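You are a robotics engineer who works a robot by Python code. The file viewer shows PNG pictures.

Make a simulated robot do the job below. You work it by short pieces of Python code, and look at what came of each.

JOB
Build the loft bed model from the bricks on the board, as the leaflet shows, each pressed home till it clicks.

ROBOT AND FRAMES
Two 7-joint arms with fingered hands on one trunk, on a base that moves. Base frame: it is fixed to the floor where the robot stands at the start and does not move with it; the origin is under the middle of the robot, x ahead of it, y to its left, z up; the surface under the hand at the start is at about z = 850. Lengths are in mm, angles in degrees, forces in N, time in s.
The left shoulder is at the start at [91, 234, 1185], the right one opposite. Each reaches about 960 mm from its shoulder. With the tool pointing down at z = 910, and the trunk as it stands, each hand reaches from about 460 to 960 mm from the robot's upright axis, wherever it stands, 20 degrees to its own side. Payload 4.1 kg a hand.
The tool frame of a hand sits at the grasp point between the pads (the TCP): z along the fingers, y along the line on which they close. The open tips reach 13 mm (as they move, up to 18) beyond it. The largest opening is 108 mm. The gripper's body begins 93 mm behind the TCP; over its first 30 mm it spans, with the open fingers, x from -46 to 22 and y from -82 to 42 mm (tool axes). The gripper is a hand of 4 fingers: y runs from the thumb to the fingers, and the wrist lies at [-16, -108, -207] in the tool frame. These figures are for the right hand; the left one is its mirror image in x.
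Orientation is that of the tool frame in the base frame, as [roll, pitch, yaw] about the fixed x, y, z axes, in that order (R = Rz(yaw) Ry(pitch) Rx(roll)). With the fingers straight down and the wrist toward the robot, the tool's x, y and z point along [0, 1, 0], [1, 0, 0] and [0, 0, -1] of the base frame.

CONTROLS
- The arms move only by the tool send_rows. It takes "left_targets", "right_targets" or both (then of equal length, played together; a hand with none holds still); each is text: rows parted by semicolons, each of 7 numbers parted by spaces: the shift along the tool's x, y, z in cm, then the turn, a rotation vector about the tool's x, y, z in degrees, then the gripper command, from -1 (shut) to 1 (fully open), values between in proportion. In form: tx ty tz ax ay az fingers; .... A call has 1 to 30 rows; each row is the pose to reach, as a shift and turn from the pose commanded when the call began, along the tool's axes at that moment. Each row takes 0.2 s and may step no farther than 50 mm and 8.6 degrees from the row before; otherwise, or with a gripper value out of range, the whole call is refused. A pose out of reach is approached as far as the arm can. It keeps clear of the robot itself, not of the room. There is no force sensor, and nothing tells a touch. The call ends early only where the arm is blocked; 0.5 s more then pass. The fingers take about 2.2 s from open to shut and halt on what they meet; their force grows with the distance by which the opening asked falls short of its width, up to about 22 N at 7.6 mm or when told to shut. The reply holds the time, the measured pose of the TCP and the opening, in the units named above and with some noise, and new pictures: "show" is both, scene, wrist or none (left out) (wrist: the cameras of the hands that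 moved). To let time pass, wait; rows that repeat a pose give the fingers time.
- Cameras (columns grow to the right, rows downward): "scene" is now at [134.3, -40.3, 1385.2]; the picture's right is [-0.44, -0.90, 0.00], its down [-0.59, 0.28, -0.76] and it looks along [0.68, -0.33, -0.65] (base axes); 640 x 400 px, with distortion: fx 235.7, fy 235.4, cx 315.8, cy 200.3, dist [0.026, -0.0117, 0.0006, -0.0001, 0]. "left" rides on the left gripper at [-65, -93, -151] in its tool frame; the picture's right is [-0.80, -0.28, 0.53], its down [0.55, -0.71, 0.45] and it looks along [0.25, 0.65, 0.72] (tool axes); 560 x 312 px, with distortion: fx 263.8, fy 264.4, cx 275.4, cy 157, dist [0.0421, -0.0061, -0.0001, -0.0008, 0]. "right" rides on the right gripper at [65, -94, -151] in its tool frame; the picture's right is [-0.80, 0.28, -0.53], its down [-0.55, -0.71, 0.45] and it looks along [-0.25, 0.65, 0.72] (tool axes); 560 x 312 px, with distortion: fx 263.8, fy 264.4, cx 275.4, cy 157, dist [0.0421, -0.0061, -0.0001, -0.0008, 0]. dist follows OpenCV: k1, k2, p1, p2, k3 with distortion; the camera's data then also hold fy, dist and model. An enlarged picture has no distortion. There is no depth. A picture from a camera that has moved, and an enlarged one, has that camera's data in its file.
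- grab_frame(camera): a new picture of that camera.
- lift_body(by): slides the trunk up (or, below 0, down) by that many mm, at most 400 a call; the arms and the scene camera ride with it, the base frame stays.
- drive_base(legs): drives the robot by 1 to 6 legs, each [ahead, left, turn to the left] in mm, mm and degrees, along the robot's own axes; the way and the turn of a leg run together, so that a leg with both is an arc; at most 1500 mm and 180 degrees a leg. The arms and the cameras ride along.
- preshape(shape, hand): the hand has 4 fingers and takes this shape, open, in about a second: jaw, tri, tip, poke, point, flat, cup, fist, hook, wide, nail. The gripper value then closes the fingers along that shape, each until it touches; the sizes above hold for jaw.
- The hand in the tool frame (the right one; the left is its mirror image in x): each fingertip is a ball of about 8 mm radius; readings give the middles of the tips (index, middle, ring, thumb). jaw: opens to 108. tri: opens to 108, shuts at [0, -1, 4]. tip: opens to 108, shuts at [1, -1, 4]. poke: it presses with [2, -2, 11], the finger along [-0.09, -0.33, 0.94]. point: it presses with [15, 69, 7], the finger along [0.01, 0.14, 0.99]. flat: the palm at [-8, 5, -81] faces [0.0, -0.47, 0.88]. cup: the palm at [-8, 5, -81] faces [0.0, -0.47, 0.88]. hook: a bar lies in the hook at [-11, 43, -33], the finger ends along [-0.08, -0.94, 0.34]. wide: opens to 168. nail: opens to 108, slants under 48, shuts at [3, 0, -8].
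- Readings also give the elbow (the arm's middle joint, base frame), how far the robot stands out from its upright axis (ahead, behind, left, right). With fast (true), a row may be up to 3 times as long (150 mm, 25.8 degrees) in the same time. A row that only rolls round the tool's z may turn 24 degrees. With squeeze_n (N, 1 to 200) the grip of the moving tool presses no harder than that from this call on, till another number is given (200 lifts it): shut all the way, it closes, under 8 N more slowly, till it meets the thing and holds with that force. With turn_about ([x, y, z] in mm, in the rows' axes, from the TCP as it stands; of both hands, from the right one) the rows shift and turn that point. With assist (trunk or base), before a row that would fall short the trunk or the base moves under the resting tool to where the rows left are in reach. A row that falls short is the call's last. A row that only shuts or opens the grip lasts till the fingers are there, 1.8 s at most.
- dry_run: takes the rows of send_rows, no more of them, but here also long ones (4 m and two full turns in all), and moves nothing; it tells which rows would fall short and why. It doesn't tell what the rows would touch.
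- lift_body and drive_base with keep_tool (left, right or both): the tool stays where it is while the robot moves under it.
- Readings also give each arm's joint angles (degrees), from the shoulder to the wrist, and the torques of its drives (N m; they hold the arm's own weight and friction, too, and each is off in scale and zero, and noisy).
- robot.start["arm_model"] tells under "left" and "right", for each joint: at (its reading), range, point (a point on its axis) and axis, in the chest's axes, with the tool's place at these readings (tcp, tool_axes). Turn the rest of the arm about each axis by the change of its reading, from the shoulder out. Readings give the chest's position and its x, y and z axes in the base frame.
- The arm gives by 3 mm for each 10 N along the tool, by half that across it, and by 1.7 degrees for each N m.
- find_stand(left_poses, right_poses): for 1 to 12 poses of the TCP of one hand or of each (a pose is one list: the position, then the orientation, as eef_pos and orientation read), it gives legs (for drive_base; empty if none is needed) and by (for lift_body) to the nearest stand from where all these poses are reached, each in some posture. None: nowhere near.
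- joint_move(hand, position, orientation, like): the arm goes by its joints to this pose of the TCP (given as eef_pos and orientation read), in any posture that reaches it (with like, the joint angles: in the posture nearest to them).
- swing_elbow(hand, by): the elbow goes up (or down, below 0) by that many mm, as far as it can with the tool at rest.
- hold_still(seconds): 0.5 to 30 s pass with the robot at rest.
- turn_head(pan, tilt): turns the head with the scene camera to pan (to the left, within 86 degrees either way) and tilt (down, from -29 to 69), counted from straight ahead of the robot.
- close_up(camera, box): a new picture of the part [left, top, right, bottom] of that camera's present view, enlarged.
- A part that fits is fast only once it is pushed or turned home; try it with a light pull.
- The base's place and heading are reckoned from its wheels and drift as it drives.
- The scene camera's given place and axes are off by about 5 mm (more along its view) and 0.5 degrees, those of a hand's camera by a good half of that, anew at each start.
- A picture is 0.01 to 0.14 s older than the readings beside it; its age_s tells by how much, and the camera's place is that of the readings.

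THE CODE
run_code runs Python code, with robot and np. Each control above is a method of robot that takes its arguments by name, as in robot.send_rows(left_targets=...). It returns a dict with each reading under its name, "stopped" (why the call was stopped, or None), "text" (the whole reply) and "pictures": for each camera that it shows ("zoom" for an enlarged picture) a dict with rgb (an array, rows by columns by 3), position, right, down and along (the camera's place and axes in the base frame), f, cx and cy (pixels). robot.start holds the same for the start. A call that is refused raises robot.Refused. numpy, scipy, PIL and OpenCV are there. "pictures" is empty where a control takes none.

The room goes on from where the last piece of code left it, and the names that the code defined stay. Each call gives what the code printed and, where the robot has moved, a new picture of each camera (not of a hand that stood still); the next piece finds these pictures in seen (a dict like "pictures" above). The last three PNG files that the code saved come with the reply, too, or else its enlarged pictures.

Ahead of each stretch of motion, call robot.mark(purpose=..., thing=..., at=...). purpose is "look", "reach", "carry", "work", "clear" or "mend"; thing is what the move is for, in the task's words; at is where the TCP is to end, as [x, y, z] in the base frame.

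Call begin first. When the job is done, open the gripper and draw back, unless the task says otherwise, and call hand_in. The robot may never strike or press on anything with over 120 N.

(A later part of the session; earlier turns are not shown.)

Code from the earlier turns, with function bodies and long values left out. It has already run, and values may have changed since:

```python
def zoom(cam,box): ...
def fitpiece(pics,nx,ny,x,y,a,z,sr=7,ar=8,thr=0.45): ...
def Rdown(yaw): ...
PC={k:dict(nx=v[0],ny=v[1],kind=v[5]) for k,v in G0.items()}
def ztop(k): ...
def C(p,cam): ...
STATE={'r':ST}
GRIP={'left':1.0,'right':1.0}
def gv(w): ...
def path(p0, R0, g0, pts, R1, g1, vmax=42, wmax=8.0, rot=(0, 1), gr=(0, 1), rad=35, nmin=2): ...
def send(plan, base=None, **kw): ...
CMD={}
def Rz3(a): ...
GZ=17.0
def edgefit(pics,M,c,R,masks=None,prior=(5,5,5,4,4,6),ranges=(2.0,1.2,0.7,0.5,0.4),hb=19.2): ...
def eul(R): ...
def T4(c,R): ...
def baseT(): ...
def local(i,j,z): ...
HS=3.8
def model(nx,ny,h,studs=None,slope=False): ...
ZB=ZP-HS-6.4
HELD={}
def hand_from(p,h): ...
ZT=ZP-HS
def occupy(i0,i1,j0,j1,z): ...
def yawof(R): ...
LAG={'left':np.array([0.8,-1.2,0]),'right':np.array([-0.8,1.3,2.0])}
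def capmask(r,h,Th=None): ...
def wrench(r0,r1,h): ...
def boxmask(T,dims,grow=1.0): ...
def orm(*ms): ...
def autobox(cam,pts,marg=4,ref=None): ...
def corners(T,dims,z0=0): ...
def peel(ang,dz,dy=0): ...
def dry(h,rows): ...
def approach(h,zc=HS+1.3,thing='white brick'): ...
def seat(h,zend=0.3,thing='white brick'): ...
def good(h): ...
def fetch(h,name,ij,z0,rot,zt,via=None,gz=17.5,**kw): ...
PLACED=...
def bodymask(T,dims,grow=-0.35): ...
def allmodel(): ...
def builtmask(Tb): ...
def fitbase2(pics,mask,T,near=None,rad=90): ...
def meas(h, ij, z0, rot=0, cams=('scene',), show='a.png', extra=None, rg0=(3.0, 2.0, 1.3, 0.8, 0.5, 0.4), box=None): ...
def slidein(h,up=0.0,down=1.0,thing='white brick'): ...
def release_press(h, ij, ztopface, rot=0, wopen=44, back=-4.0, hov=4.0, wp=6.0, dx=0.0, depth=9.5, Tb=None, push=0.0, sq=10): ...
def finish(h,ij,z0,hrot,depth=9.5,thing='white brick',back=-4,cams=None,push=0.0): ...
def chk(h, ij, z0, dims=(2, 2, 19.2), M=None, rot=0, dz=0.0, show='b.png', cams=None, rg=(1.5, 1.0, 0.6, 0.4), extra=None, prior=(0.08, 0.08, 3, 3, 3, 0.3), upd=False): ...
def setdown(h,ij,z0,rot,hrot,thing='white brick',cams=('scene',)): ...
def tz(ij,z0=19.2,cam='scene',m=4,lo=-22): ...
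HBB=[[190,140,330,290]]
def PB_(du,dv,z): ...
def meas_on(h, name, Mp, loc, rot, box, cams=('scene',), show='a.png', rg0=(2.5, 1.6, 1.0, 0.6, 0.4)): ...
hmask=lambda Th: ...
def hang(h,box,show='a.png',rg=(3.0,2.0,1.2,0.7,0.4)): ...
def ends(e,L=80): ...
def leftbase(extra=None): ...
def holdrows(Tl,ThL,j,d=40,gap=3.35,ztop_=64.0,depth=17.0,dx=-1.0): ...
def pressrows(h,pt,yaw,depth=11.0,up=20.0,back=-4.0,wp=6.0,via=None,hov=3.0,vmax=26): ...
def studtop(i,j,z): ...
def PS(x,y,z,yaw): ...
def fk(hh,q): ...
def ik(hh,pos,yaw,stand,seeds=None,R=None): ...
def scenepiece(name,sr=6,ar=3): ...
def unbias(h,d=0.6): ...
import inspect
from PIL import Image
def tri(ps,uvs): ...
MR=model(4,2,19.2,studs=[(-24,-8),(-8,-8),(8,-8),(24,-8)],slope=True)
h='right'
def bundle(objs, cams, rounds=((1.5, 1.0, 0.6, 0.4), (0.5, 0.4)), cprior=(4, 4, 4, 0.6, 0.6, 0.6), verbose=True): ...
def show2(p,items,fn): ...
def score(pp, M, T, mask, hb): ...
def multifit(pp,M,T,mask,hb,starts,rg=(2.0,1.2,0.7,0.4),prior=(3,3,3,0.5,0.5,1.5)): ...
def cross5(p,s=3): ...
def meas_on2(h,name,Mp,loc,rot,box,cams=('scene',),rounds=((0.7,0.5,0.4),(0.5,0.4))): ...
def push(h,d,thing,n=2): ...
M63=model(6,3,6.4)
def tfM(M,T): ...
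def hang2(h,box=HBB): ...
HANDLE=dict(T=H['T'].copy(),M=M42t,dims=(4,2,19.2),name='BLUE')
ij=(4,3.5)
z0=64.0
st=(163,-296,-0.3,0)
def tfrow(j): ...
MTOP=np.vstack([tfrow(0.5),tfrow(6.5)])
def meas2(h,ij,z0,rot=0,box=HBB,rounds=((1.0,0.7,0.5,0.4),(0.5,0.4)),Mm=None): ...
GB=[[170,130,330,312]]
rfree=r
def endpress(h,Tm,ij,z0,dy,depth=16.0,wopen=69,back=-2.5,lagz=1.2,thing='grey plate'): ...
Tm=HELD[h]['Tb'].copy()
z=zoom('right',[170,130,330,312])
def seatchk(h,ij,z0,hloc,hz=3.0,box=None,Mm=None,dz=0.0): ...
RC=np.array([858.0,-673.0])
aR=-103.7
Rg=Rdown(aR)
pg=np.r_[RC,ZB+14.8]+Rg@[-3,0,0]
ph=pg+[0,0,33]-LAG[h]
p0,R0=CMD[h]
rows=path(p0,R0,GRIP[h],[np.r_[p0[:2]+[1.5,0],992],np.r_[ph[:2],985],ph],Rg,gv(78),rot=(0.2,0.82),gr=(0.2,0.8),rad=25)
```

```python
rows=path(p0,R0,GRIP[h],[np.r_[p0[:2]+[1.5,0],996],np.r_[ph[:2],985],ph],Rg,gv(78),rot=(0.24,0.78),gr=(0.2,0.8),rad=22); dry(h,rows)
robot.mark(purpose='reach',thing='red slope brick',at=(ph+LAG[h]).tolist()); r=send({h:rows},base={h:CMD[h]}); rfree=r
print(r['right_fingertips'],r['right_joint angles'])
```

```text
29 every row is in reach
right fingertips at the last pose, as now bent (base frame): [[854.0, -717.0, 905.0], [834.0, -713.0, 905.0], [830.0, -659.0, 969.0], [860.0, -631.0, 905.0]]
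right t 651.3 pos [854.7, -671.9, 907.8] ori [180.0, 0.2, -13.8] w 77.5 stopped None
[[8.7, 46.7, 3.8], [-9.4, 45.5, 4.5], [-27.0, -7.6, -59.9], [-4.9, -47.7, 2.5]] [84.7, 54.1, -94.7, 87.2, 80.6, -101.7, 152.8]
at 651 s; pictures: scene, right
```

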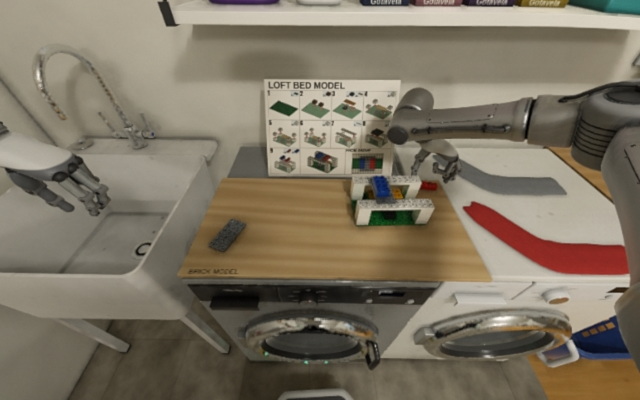

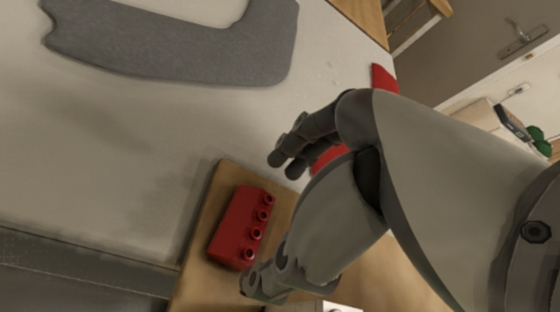

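```python
def slope_model(lip=6.4):
    M=model(4,2,19.2,studs=[(-24,-8),(-8,-8),(8,-8),(24,-8)],slope=True); sx=abs(M[M[:,12]==0,0]).max(); sy=abs(M[M[:,12]==0,1]).max(); pts=[]
    def seg(a,b,n1,n2):
        a,b=np.array(a,float),np.array(b,float); L=np.linalg.norm(b-a)
        for t in np.linspace(min(0.3,1/L),1-min(0.3,1/L),max(2,int(L/1.2))): pts.append(np.r_[a+(b-a)*t,(b-a)/L,n1,n2,0])
    X,Y,Z=np.eye(3); ns=np.array([0,19.2-lip,sy]); ns/=np.linalg.norm(ns)
    seg([-sx,0,19.2],[sx,0,19.2],Z,ns); seg([-sx,sy,lip],[sx,sy,lip],Y,ns)
    for s in(-1,1): seg([s*sx,0,19.2],[s*sx,sy,lip],s*X,ns); seg([s*sx,sy,0],[s*sx,sy,lip],s*X,Y)
    return np.vstack([M,pts])
zr=C(zoom('right',[195,170,295,280]),'right'); Th=hand_from(zr,h); mk=capmask(STATE['r'],h,Th)
T0=T4(np.r_[RC,ZB],Rz3(aR)); Tr,F=multifit([zr],MR,T0,mk,19.2,cross5(zr),prior=(5,5,2,0.3,0.3,3)); print(Tr[:3,3]-[0,0,ZB],eul(Tr[:3,:3]),F['inl'],F['n'])
for lip in (3.2,3.8,4.8,5.6,6.4,7.2):
    G=edgefit([zr],slope_model(lip),Tr[:3,3],Tr[:3,:3],[mk],ranges=(0.5,0.4),prior=(1,1,1,0.3,0.3,1)); print(lip,G['inl'],G['n'],(G['c']-[0,0,ZB]).round(2))
show2(zr,[(slope_model(),Tr)],'a.png'); print('lag',Th[:3,3]-CMD[h][0], (np.linalg.inv(Th)@Tr)[:3,3])
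z=zoom('scene',[400,150,470,200]); Image.fromarray(z['rgb']).resize((1280,794),Image.LANCZOS).save('b.png')
```

```text
[ 854.82 -673.1    -1.85] [   0.13    0.21 -103.52] 198 233
3.2 323 369 [ 854.93 -673.06   -1.65]
3.8 322 374 [ 854.99 -673.05   -1.59]
4.8 323 378 [ 855.07 -673.05   -1.53]
5.6 291 378 [ 854.95 -673.09   -1.65]
6.4 332 377 [ 854.81 -673.14   -1.83]
7.2 337 380 [ 854.88 -673.05   -1.77]
lag [-3.4   0.31  1.69] [ 2.49 -0.03 49.02]
at 651 s; pictures: a.png, b.png
```

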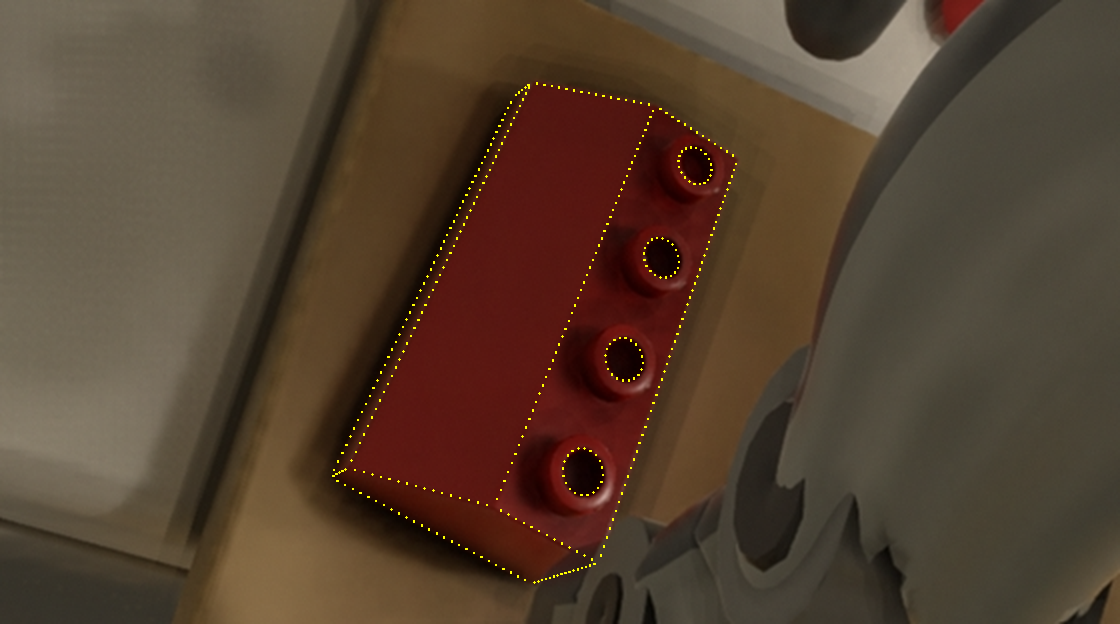

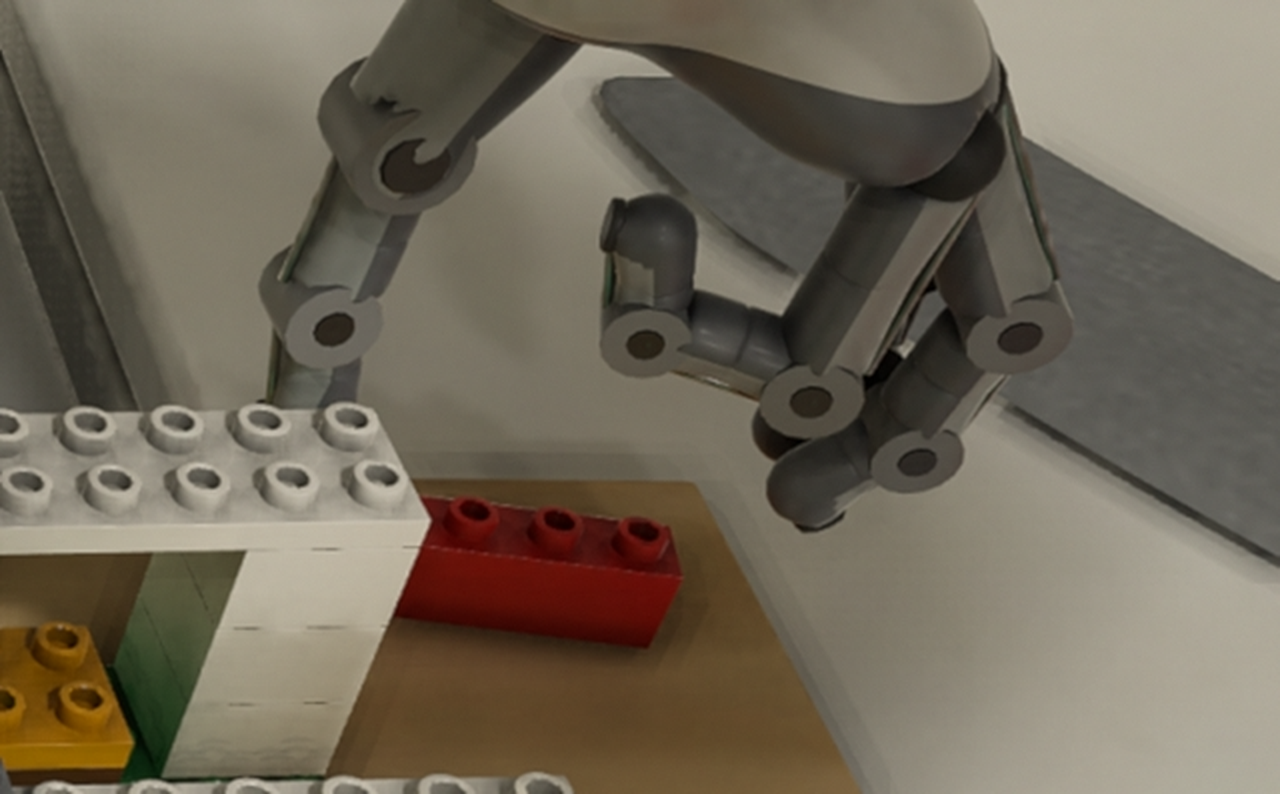

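```python
MRS=slope_model(6.6)
p0,R0=CMD[h]; Rg=Rdown(-103.55); tgt=Tr[:3,3]+[0,0,15.2]+Rg@[-3.0,0.3,0]; lag=Th[:3,3]-p0; Rc=Rg@Th[:3,:3].T@R0; pc=tgt-lag
rows=path(p0,R0,GRIP[h],[np.r_[pc[:2],(p0[2]+pc[2])/2+3],pc],Rc,gv(76),vmax=15,rot=(0,0.6),rad=12,gr=(0,0.4))
rows=[(p,R,GRIP[h]) for p,R,g in rows]+[(pc,Rc,GRIP[h]),(pc,Rc,-1.0)]
robot.mark(purpose='reach',thing='red slope brick',at=tgt.tolist()); r=send({h:rows},base={h:CMD[h]},squeeze_n=14); print(r['right_fingertips'],wrench(rfree,r,h)[0].round(1))
zr=C(zoom('right',HBB[0]),'right'); Th=hand_from(zr,h); mk=capmask(STATE['r'],h,Th)
Tr2,F=multifit([zr],MRS,Tr,mk,19.2,cross5(zr),prior=(3,3,2,1,1,3)); print(Tr2[:3,3]-[0,0,ZB],eul(Tr2[:3,:3]),F['inl'],F['n'],'inhand',(np.linalg.inv(Th)@Tr2)[:3,3],'lag',Th[:3,3]-CMD[h][0])
show2(zr,[(MRS,Tr2)],'a.png')
z=zoom('scene',[405,160,455,200]); Image.fromarray(z['rgb']).resize((1280,794),Image.LANCZOS).save('b.png')
```

```text
right t 653.7 pos [853.2, -673.1, 875.2] ori [-179.9, -0.4, -13.7] w 59.7 stopped None
[[9.0, 37.8, 5.0], [-9.0, 38.6, 3.3], [-26.7, -8.0, -62.0], [-4.3, -37.6, 3.2]] [ 2.6  0.5 -1.1 -0.3  0.3 -0.1]
[ 855.89 -675.14   -0.33] [   0.22   -0.11 -103.36] 309 349 inhand [ 3.59  1.02 15.24] lag [-2.62 -0.3   3.23]
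at 654 s; pictures: scene, right, a.png, b.png
```

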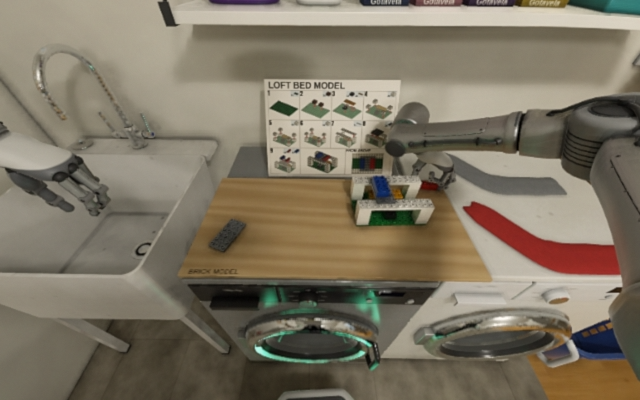

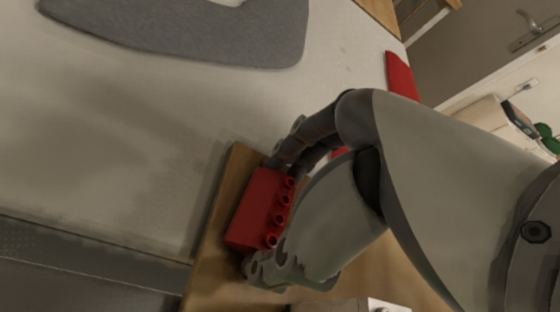

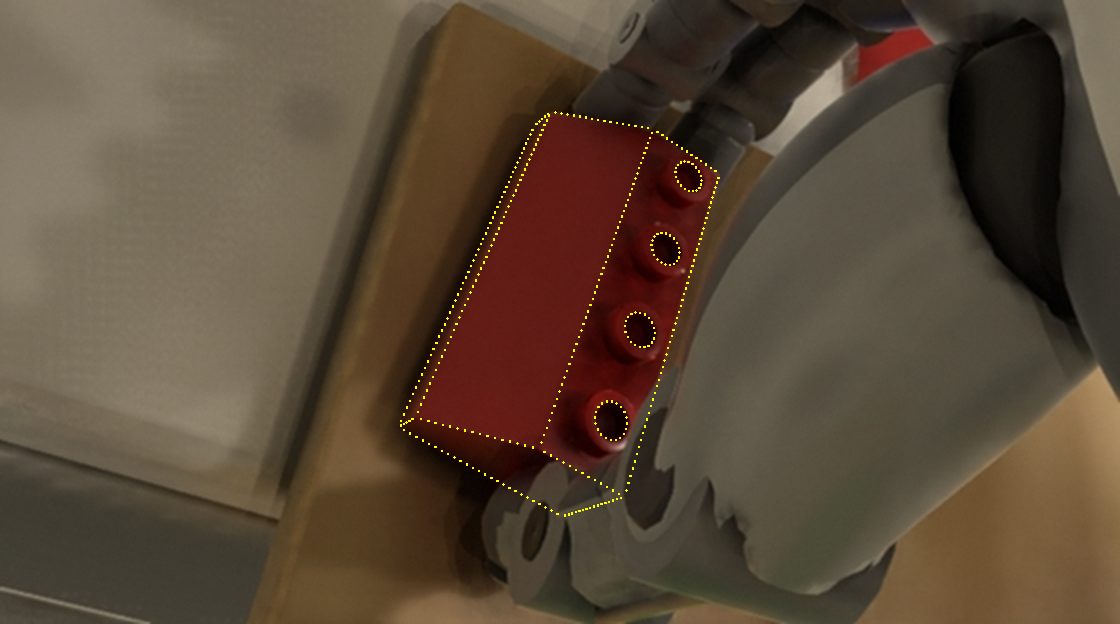

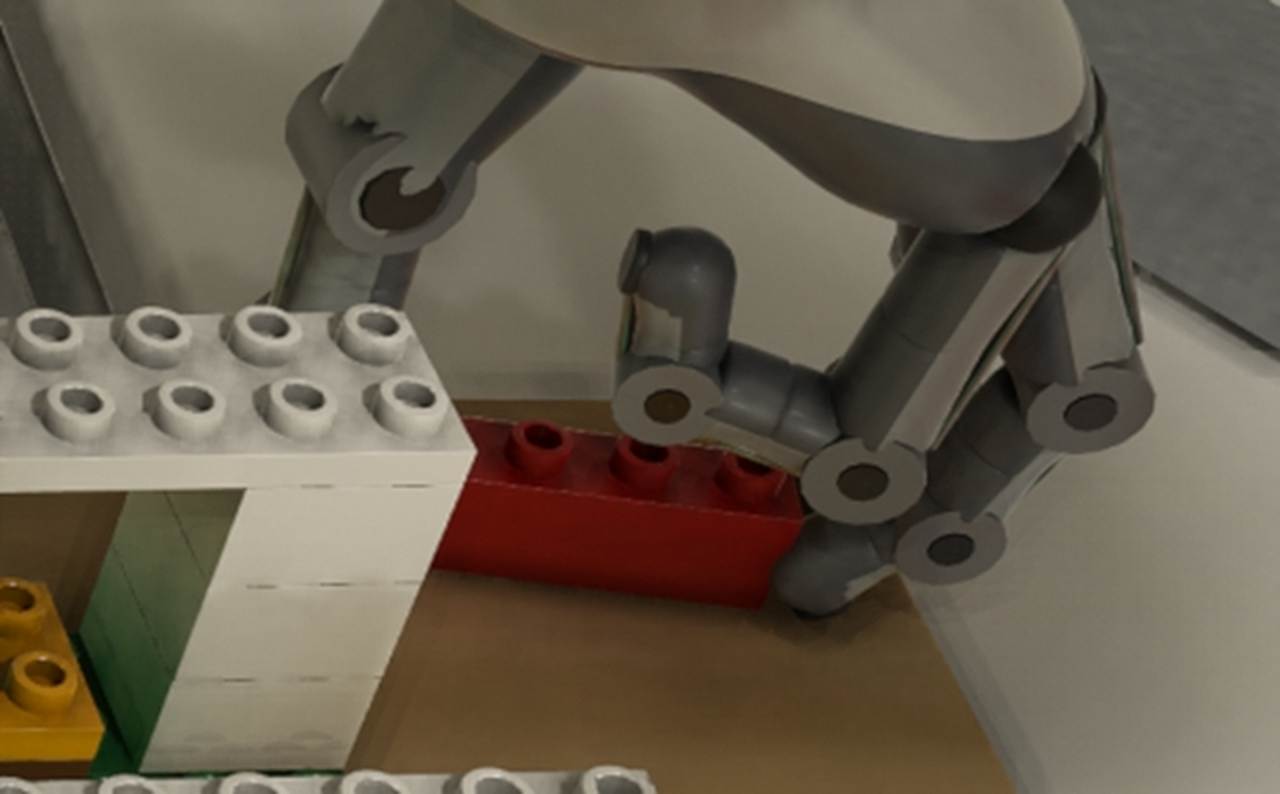

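```python
h='right'
zr=C(zoom('right',HBB[0]),'right'); Th=hand_from(zr,h); mk=capmask(STATE['r'],h,Th)
Tr2,F=multifit([zr],MRS,Tr2,mk,19.2,[np.zeros(3)],prior=(3,3,2,1,1,3)); Tn=np.linalg.inv(Th)@Tr2; print(F['inl'],F['n'],Tn[:3,3],eul(Tn[:3,:3]),STATE['r']['clock'],CMD[h][0],GRIP)
HELD[h]=dict(T=Tn,M=MRS,dims=(4,2,19.2),name='RED')
pg2=scenepiece('GP2'); P=PC['GP2']; TP=T4([P['x'],P['y'],ZB],Rz3(P['a']))
Td=TP@T4([0,-8,6.4+HS+5],np.eye(3)); Tc=Td@np.linalg.inv(Tn); p1,R1=Tc[:3,3]-LAG[h],Tc[:3,:3]; print(p1,yawof(R1))
p0,R0=CMD[h]
rows=path(p0,R0,-1.0,[np.r_[p0[:2]+[2,-3],1000],np.array([775,-400,1000.]),np.r_[p1[:2]+[6,-25],945],p1],R1,-1.0,vmax=42,rad=35,rot=(0.22,0.85)); dry(h,rows)
print([(r_[0].round(0).tolist(),round(yawof(r_[1]))) for r_ in rows]); print(ik(h,p1,yawof(R1),st))
```

```text
309 350 [ 3.59  1.   15.22] [-179.9     0.1    89.76] 653.7 [ 855.23 -673.    873.03] {'left': np.float64(-0.2592592592592593), 'right': -1.0}
GP2 [-0.   -0.05 -0.   18.    0.03]
[686.92 -94.72 889.49] -25.629560613395213
26 every row is in reach
right fingertips at the last pose, as now bent (base frame): [[723.0, -103.0, 885.0], [715.0, -119.0, 886.0], [666.0, -116.0, 953.0], [649.0, -82.0, 888.0]]
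[([855.0, -673.0, 877.0], -104), ([855.0, -673.0, 886.0], -104), ([856.0, -674.0, 900.0], -104), ([856.0, -674.0, 919.0], -104), ([856.0, -675.0, 943.0], -104), ([857.0, -675.0, 972.0], -103), ([851.0, -657.0, 998.0], -99), ([840.0, -619.0, 1000.0], -95), ([829.0, -580.0, 1000.0], -91), ([817.0, -541.0, 1000.0], -86), ([805.0, -502.0, 1000.0], -81), ([794.0, -462.0, 1000.0], -75), ([782.0, -423.0, 1000.0], -70), ([770.0, -384.0, 996.0], -64), ([759.0, -345.0, 989.0], -58), ([748.0, -307.0, 982.0], -53), ([736.0, -268.0, 974.0], -47), ([725.0, -229.0, 967.0], -42), ([714.0, -192.0, 959.0], -37), ([705.0, -160.0, 953.0], -33), ([697.0, -133.0, 945.0], -29), ([692.0, -115.0, 930.0], -26), ([690.0, -106.0, 914.0], -26), ([688.0, -100.0, 901.0], -26), ([687.0, -96.0, 893.0], -26), ([687.0, -95.0, 889.0], -26)]
(np.float64(0.001404872866927668), np.float64(24.68590277576881), array([ 107.33,    1.69, -101.74,   95.91,   74.59,  -84.71,  143.98]))
at 654 s; pictures: scene, 1765_zoom.png, 1767_zoom.png
```

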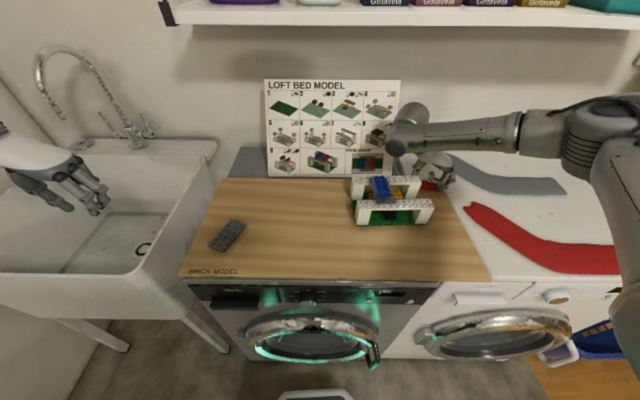

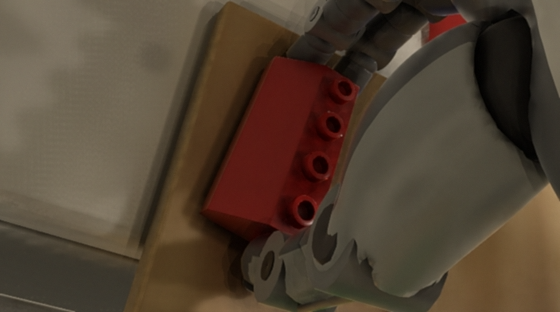

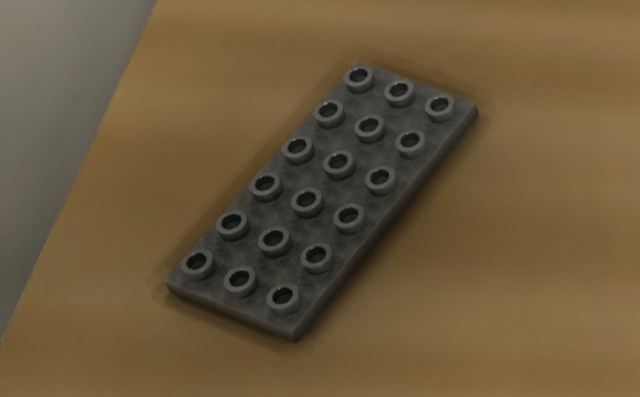

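```python
TH='red slope brick'
robot.mark(purpose='carry',thing=TH,at=(p1+LAG[h]).tolist()); r=send({h:rows},base={h:CMD[h]}); rfree=r; print(r['right_fingertips'])
z=zoom('right',[170,130,350,312]); Image.fromarray(z['rgb']).resize((1120,624),Image.LANCZOS).save('a.png')
z=zoom('left',[235,100,325,180]); Image.fromarray(z['rgb']).resize((1120,624),Image.LANCZOS).save('b.png')
```

```text
right t 659.4 pos [685.6, -93.3, 890.5] ori [-179.7, 0.1, 64.1] w 58.1 stopped None
[[9.9, 36.8, 4.5], [-8.2, 37.5, 3.4], [-27.7, -4.2, -71.5], [-4.1, -36.9, 2.8]]
at 659 s; pictures: scene, right, a.png, b.png
```

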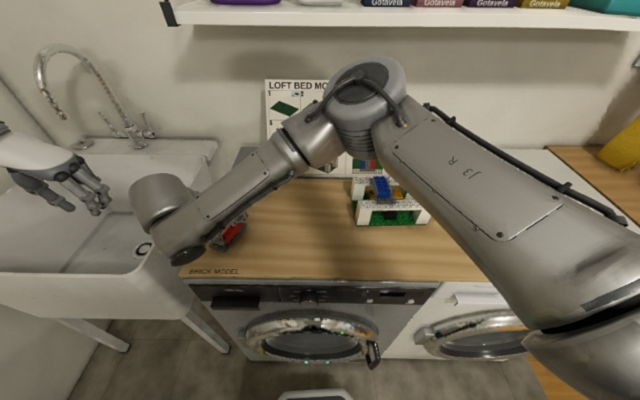

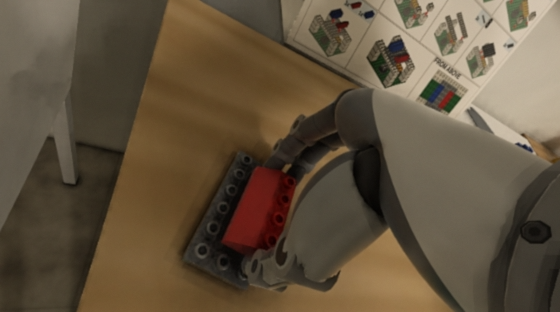

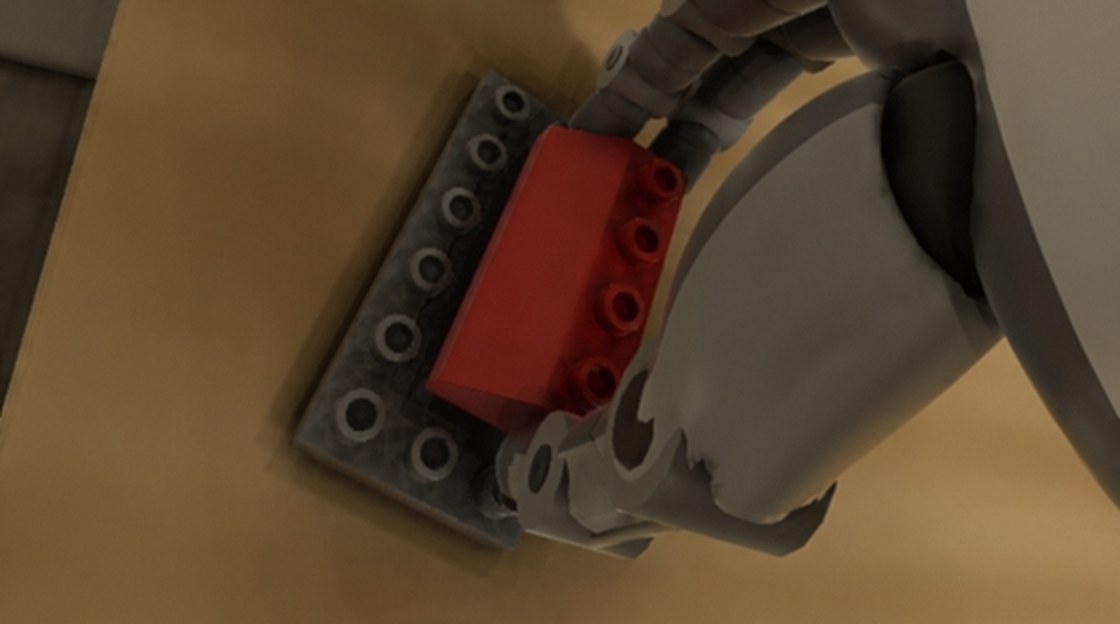

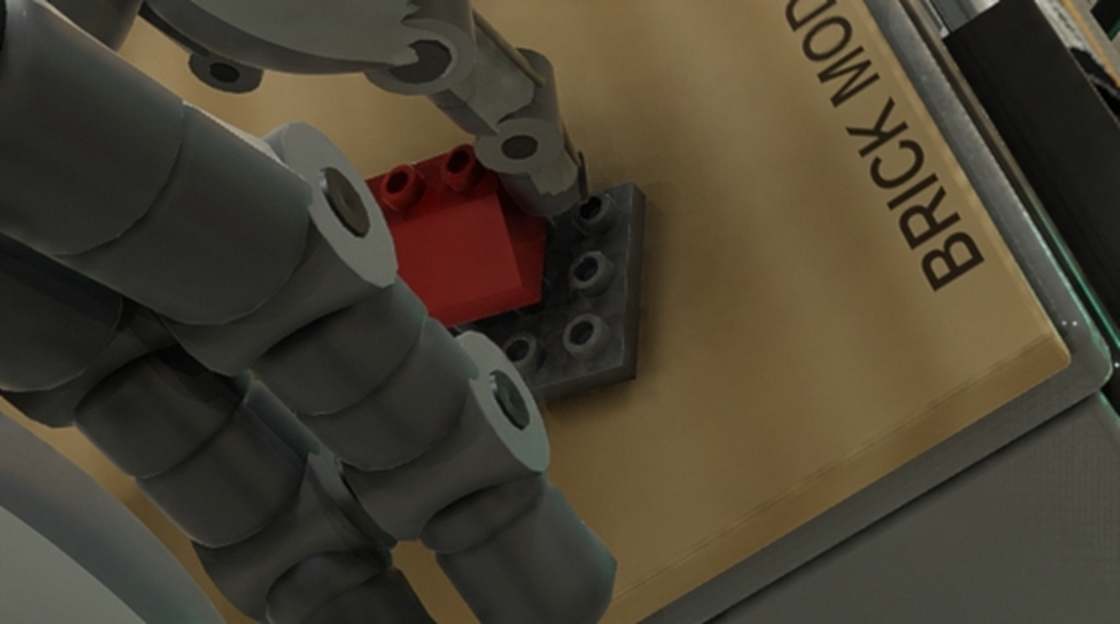

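```python
RB=[[175,135,315,295]]
e=meas_on2(h,'GP2',M63,(0,-8),0,RB,rg0=(2.0,1.3,0.8,0.5,0.4))
```

```text
bundle {(0, 0): [632, 674], (0, 1): [226, 252], (1, 0): [654, 809], (1, 1): [234, 270]} cam shift [[1.4, 0.6, -0.3]] sd [0.03 0.03 0.05 0.11 0.07 0.03]
 off [-0.07  0.51  8.24] tilt/yaw [ 0.85  0.32 -0.1 ] plate [691.3 -84.4  -0.7] [ -0.5  -0.3 -25.2] t -4.5 slip [ 0.68  0.07 -0.08] inhand [ 4.3  1.1 15.1] lag [-1.5  0.4  0.9]
at 659 s; pictures: a.png, b.png
```

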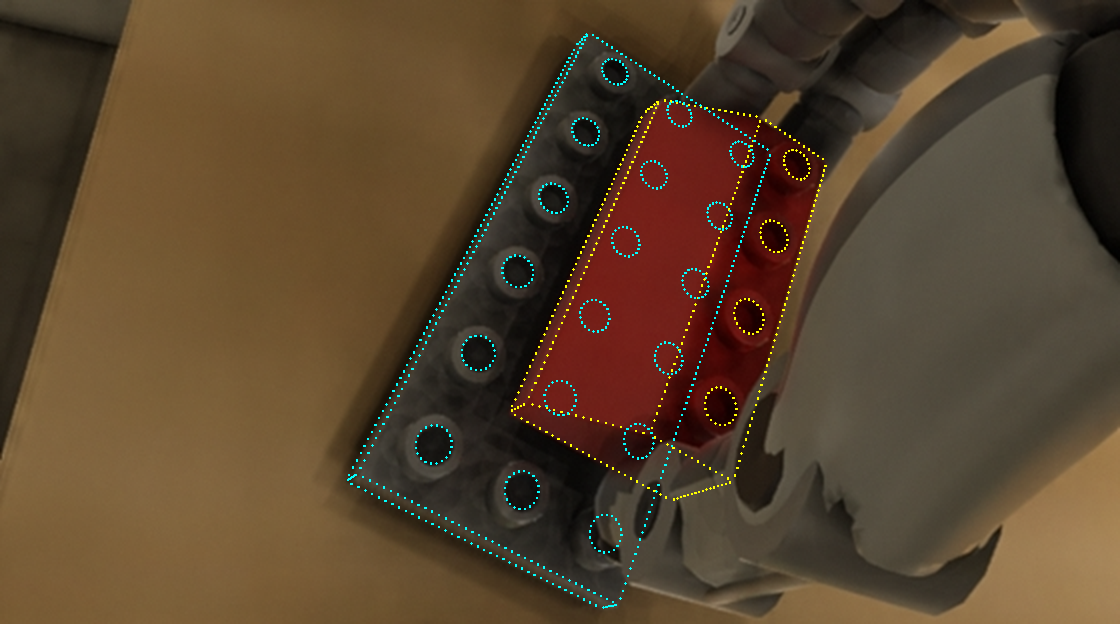

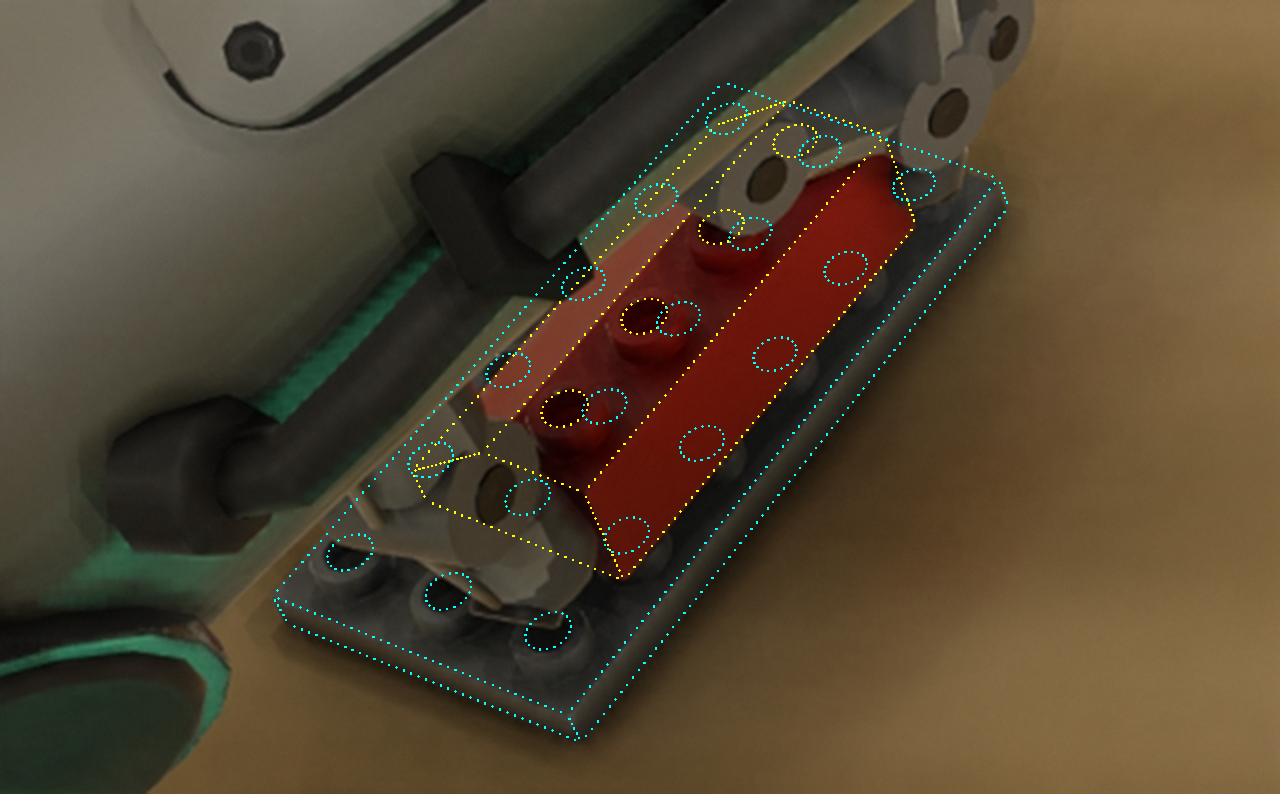

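```python
r=approach(h,HS+1.2,TH); rfree=r
e=meas_on2(h,'GP2',M63,(0,-8),0,RB); print(r['right_fingertips'])
```

```text
right t 660.1 pos [685.3, -95.1, 887.1] ori [-180.0, 1.2, 64.6] w 58.1 stopped None
  bundle {(0, 0): [650, 675], (0, 1): [248, 279], (1, 0): [567, 717], (1, 1): [243, 263]} cam shift [[-3.3, -1.5, 4.7]] sd [0.03 0.03 0.05 0.11 0.07 0.03]
 off [-0.25 -1.    7.53] tilt/yaw [-2.69 -0.24  0.48] plate [692.5 -83.4  -3.2] [  2.3  -0.1 -25.3] t -2.5 slip [-0.03 -0.06  0.  ] inhand [ 4.2  1.  15.1] lag [-1.3  0.2  0.7]
[[9.9, 36.8, 4.5], [-8.2, 37.5, 3.4], [-27.7, -4.2, -71.5], [-4.1, -36.9, 2.8]]
at 660 s; pictures: scene, right, a.png, b.png
```

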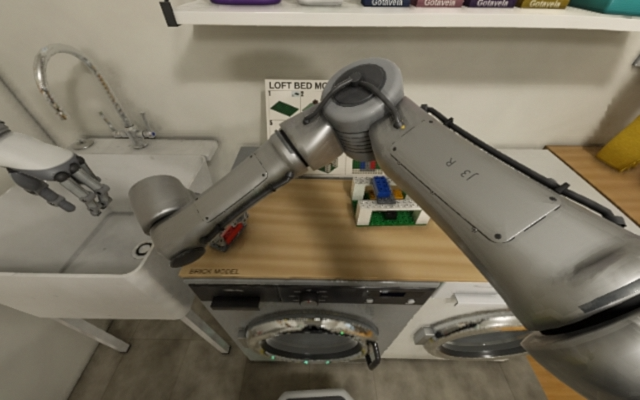

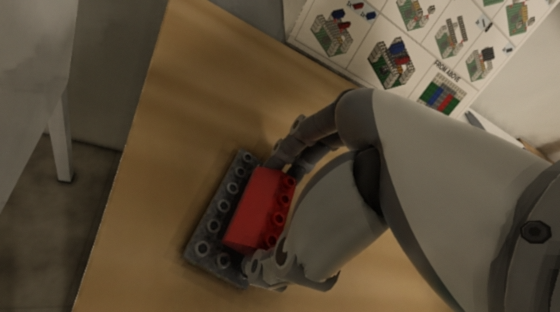

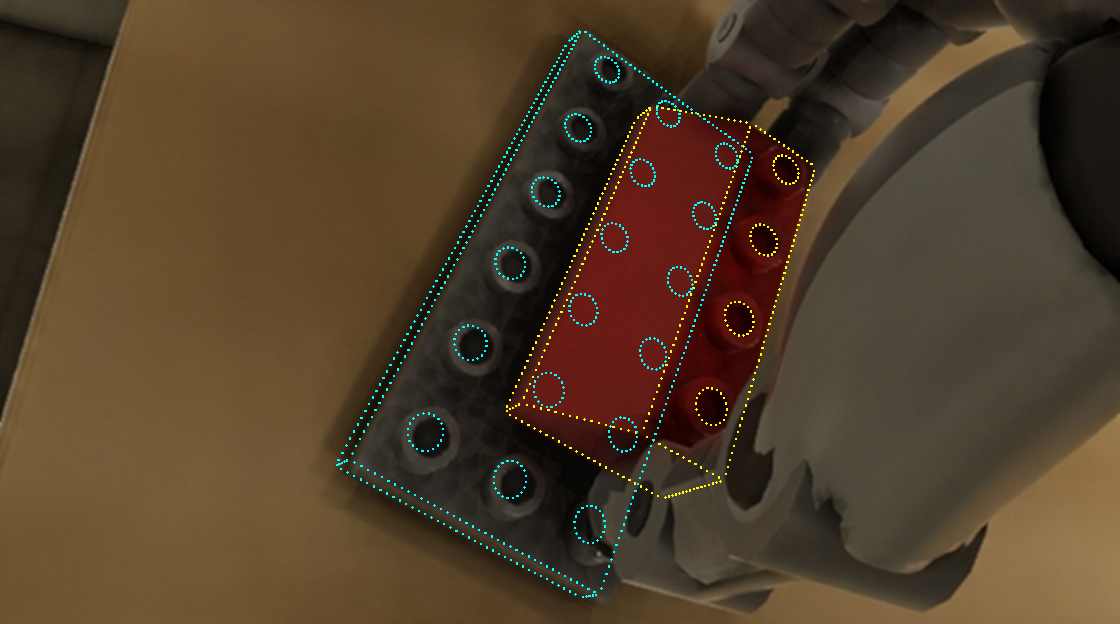

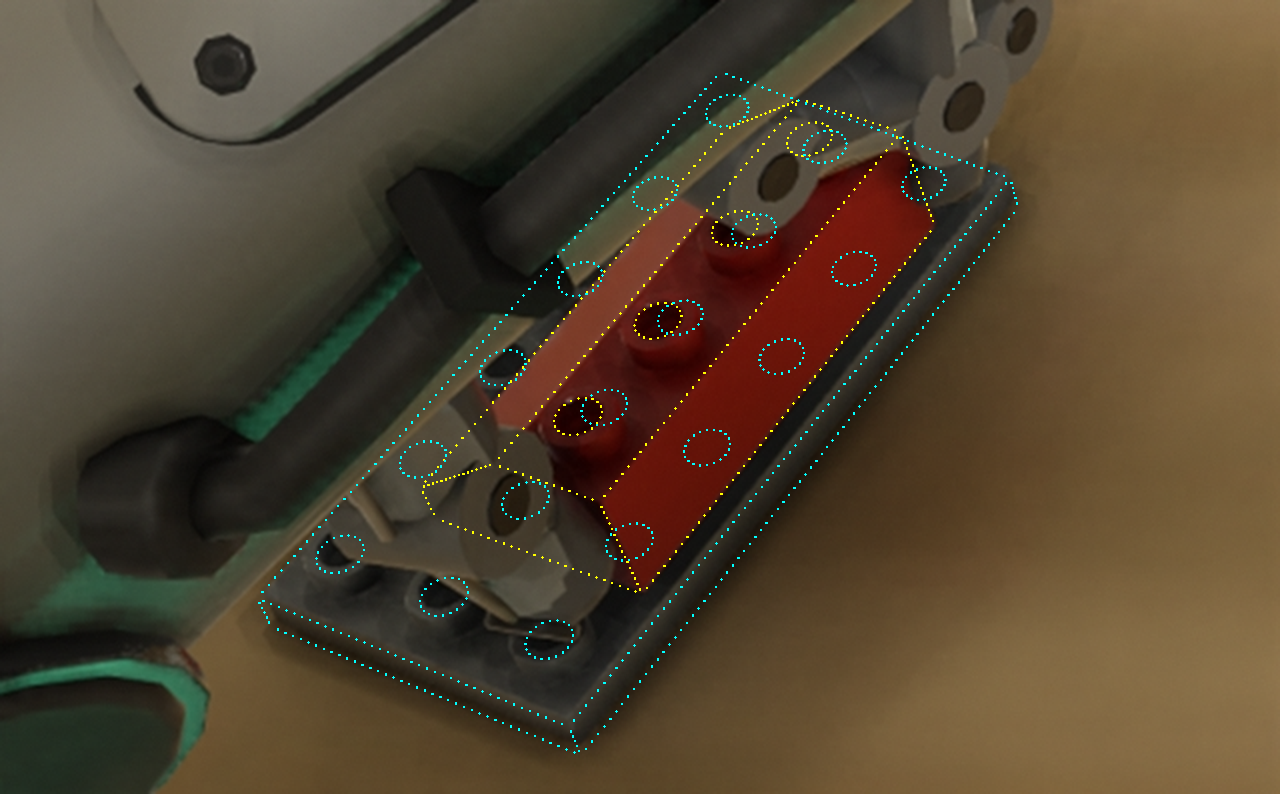

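```python
def meas_on3(h,name,Mp,loc,rot,box,rg0=(1.0,0.7,0.5,0.4),rounds=((0.6,0.4),(0.5,0.4))):
    H=HELD[h]; P=PC[name]; r=STATE['r']; dP=(P['nx'],P['ny'],6.4); TP=T4([P['x'],P['y'],ZB],Rz3(P['a']))
    ps=[C(zoom(h,b),h) for b in box]; Th=hand_from(ps[0],h); T0=Th@H['T']
    ref=C(robot.grab_frame(camera=h)['pictures'][h],h); G=[ps+[C(zoom(h,autobox(h,corners(TP,dP),4,ref)),h)]]
    ref=C(robot.grab_frame(camera='scene')['pictures']['scene'],'scene'); G.append([C(zoom('scene',autobox('scene',np.vstack([corners(TP,dP),corners(T0,H['dims'])]),2,ref)),'scene')])
    mk=capmask(r,h,Th); hb=H['dims'][2]; F=edgefit(ps,H['M'],T0[:3,3],T0[:3,:3],[mk]*len(ps),ranges=rg0,hb=hb,prior=(1,1,1,1,1,1)); Tp=T4(F['c'],F['R'])
    f=fitpiece(G[0][-1:],P['nx'],P['ny'],P['x'],P['y'],P['a'],ztop(name),sr=4,ar=2,thr=0.55); print('  studs',f['n'],round(f['rms'],2))
    K=edgefit(G[0][-1:],Mp,[f['x'],f['y'],ZB],Rz3(f['a']),[orm(mk,boxmask(Tp,H['dims']))],ranges=(0.6,0.4,0.4),hb=6.4,prior=(3,3,3,0.3,0.3,2)); Tl0=T4(K['c'],K['R'])
    objs=[dict(M=H['M'],T=Tp,hb=hb,mask=lambda Tk:mk),dict(M=Mp,T=Tl0,hb=6.4,mask=lambda Tk:orm(mk,boxmask(Tk[0],H['dims'])),prior=(3,3,2,0.3,0.3,2))]
    own=(np.linalg.inv(Tl0@T4(np.r_[loc,6.4],np.eye(3)))@Tp)[:3,3]
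    (Tj,Tl),Dc=bundle(objs,G,rounds)
    Tn=np.linalg.inv(Th)@Tp; slip=Tn[:3,3]-H['T'][:3,3]; H['T']=Tn
    Ei=np.linalg.inv(Tl@T4(np.r_[loc,6.4],np.eye(3))); E=Ei@Tj; err=np.r_[E[:3,3],eul(E[:3,:3]@Rz3(-rot))]
    P.update(x=Tl[0,3],y=Tl[1,3],a=eul(Tl[:3,:3])[2])
    print(' off',err[:3].round(2),'tilt/yaw',err[3:].round(2),'own',own.round(2),'plate',(Tl[:3,3]-[0,0,ZB]).round(1),eul(Tl[:3,:3]).round(1),'slip',slip.round(2),'inhand',Tn[:3,3].round(1),'lag',(Th[:3,3]-CMD[h][0]).round(1))
    show2(G[0][-1],[(H['M'],Tj),(Mp,Tl)],'a.png'); show2(G[-1][0],[(H['M'],Dc[-1]@Tj),(Mp,Dc[-1]@Tl)],'b.png')
    H.update(Tp=Tj,Td=Tl@T4(np.r_[loc,6.4],Rz3(rot)),err=err,Tb=Tl,F=F,ps=ps,Th=Th,slip=slip,Tl=Tl); return err
e=meas_on3(h,'GP2',M63,(0,-8),0,RB)
```

```text
studs 7 0.08
  bundle {(0, 0): [626, 677], (0, 1): [244, 271], (1, 0): [655, 808], (1, 1): [231, 264]} cam shift [[0.0, -0.6, 1.3]] sd [0.03 0.03 0.04 0.1  0.07 0.03]
 off [ 0.22 -0.43  4.93] tilt/yaw [-0.18  0.06  0.42] own [ 0.56 -0.48  4.44] plate [691.4 -84.1  -0.7] [ -0.4  -0.3 -25.3] slip [ 0.01 -0.   -0.03] inhand [ 4.3  1.  15.1] lag [-1.3  0.2  0.7]
at 660 s; pictures: a.png, b.png
```

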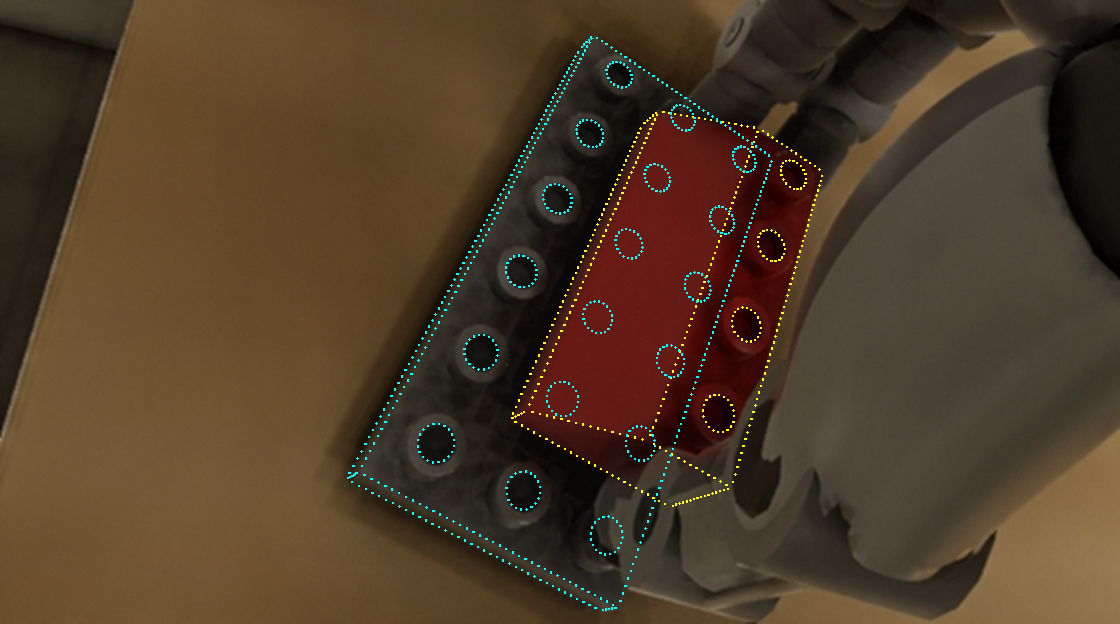

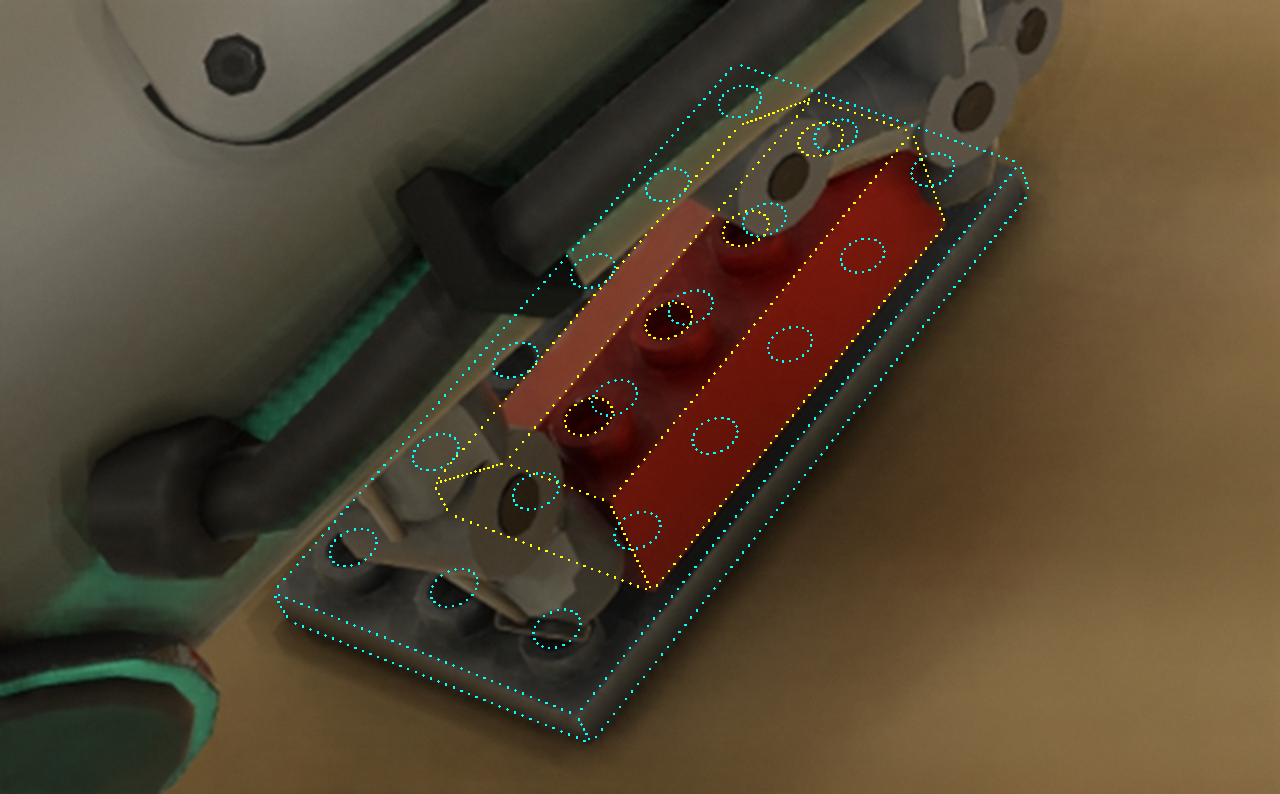

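```python
r=seat(h,1.3,TH)
e=meas_on3(h,'GP2',M63,(0,-8),0,RB); print(wrench(rfree,r,h)[0].round(1),r['right_fingertips'])
```

```text
right t 661.4 pos [686.1, -94.6, 885.4] ori [179.6, 1.1, 64.1] w 58.1 stopped None
  studs 7 0.11
  bundle {(0, 0): [648, 683], (0, 1): [233, 265], (1, 0): [638, 777], (1, 1): [215, 235]} cam shift [[-0.1, -0.1, 0.7]] sd [0.03 0.03 0.04 0.11 0.07 0.03]
 off [-0.1   0.03  3.66] tilt/yaw [ 0.27 -0.29  0.04] own [-0.07  0.08  3.73] plate [691.9 -85.   -0.2] [ -0.5  -0.3 -25.4] slip [ 0.03 -0.3  -0.39] inhand [ 4.3  0.7 14.7] lag [-0.9 -0.5  3.4]
[-0.4  0.2  4.7 -0.2  0.1 -0.1] [[9.9, 36.8, 4.5], [-8.2, 37.5, 3.4], [-27.7, -4.2, -71.5], [-3.5, -37.8, 3.3]]
at 661 s; pictures: scene, a.png, b.png
```

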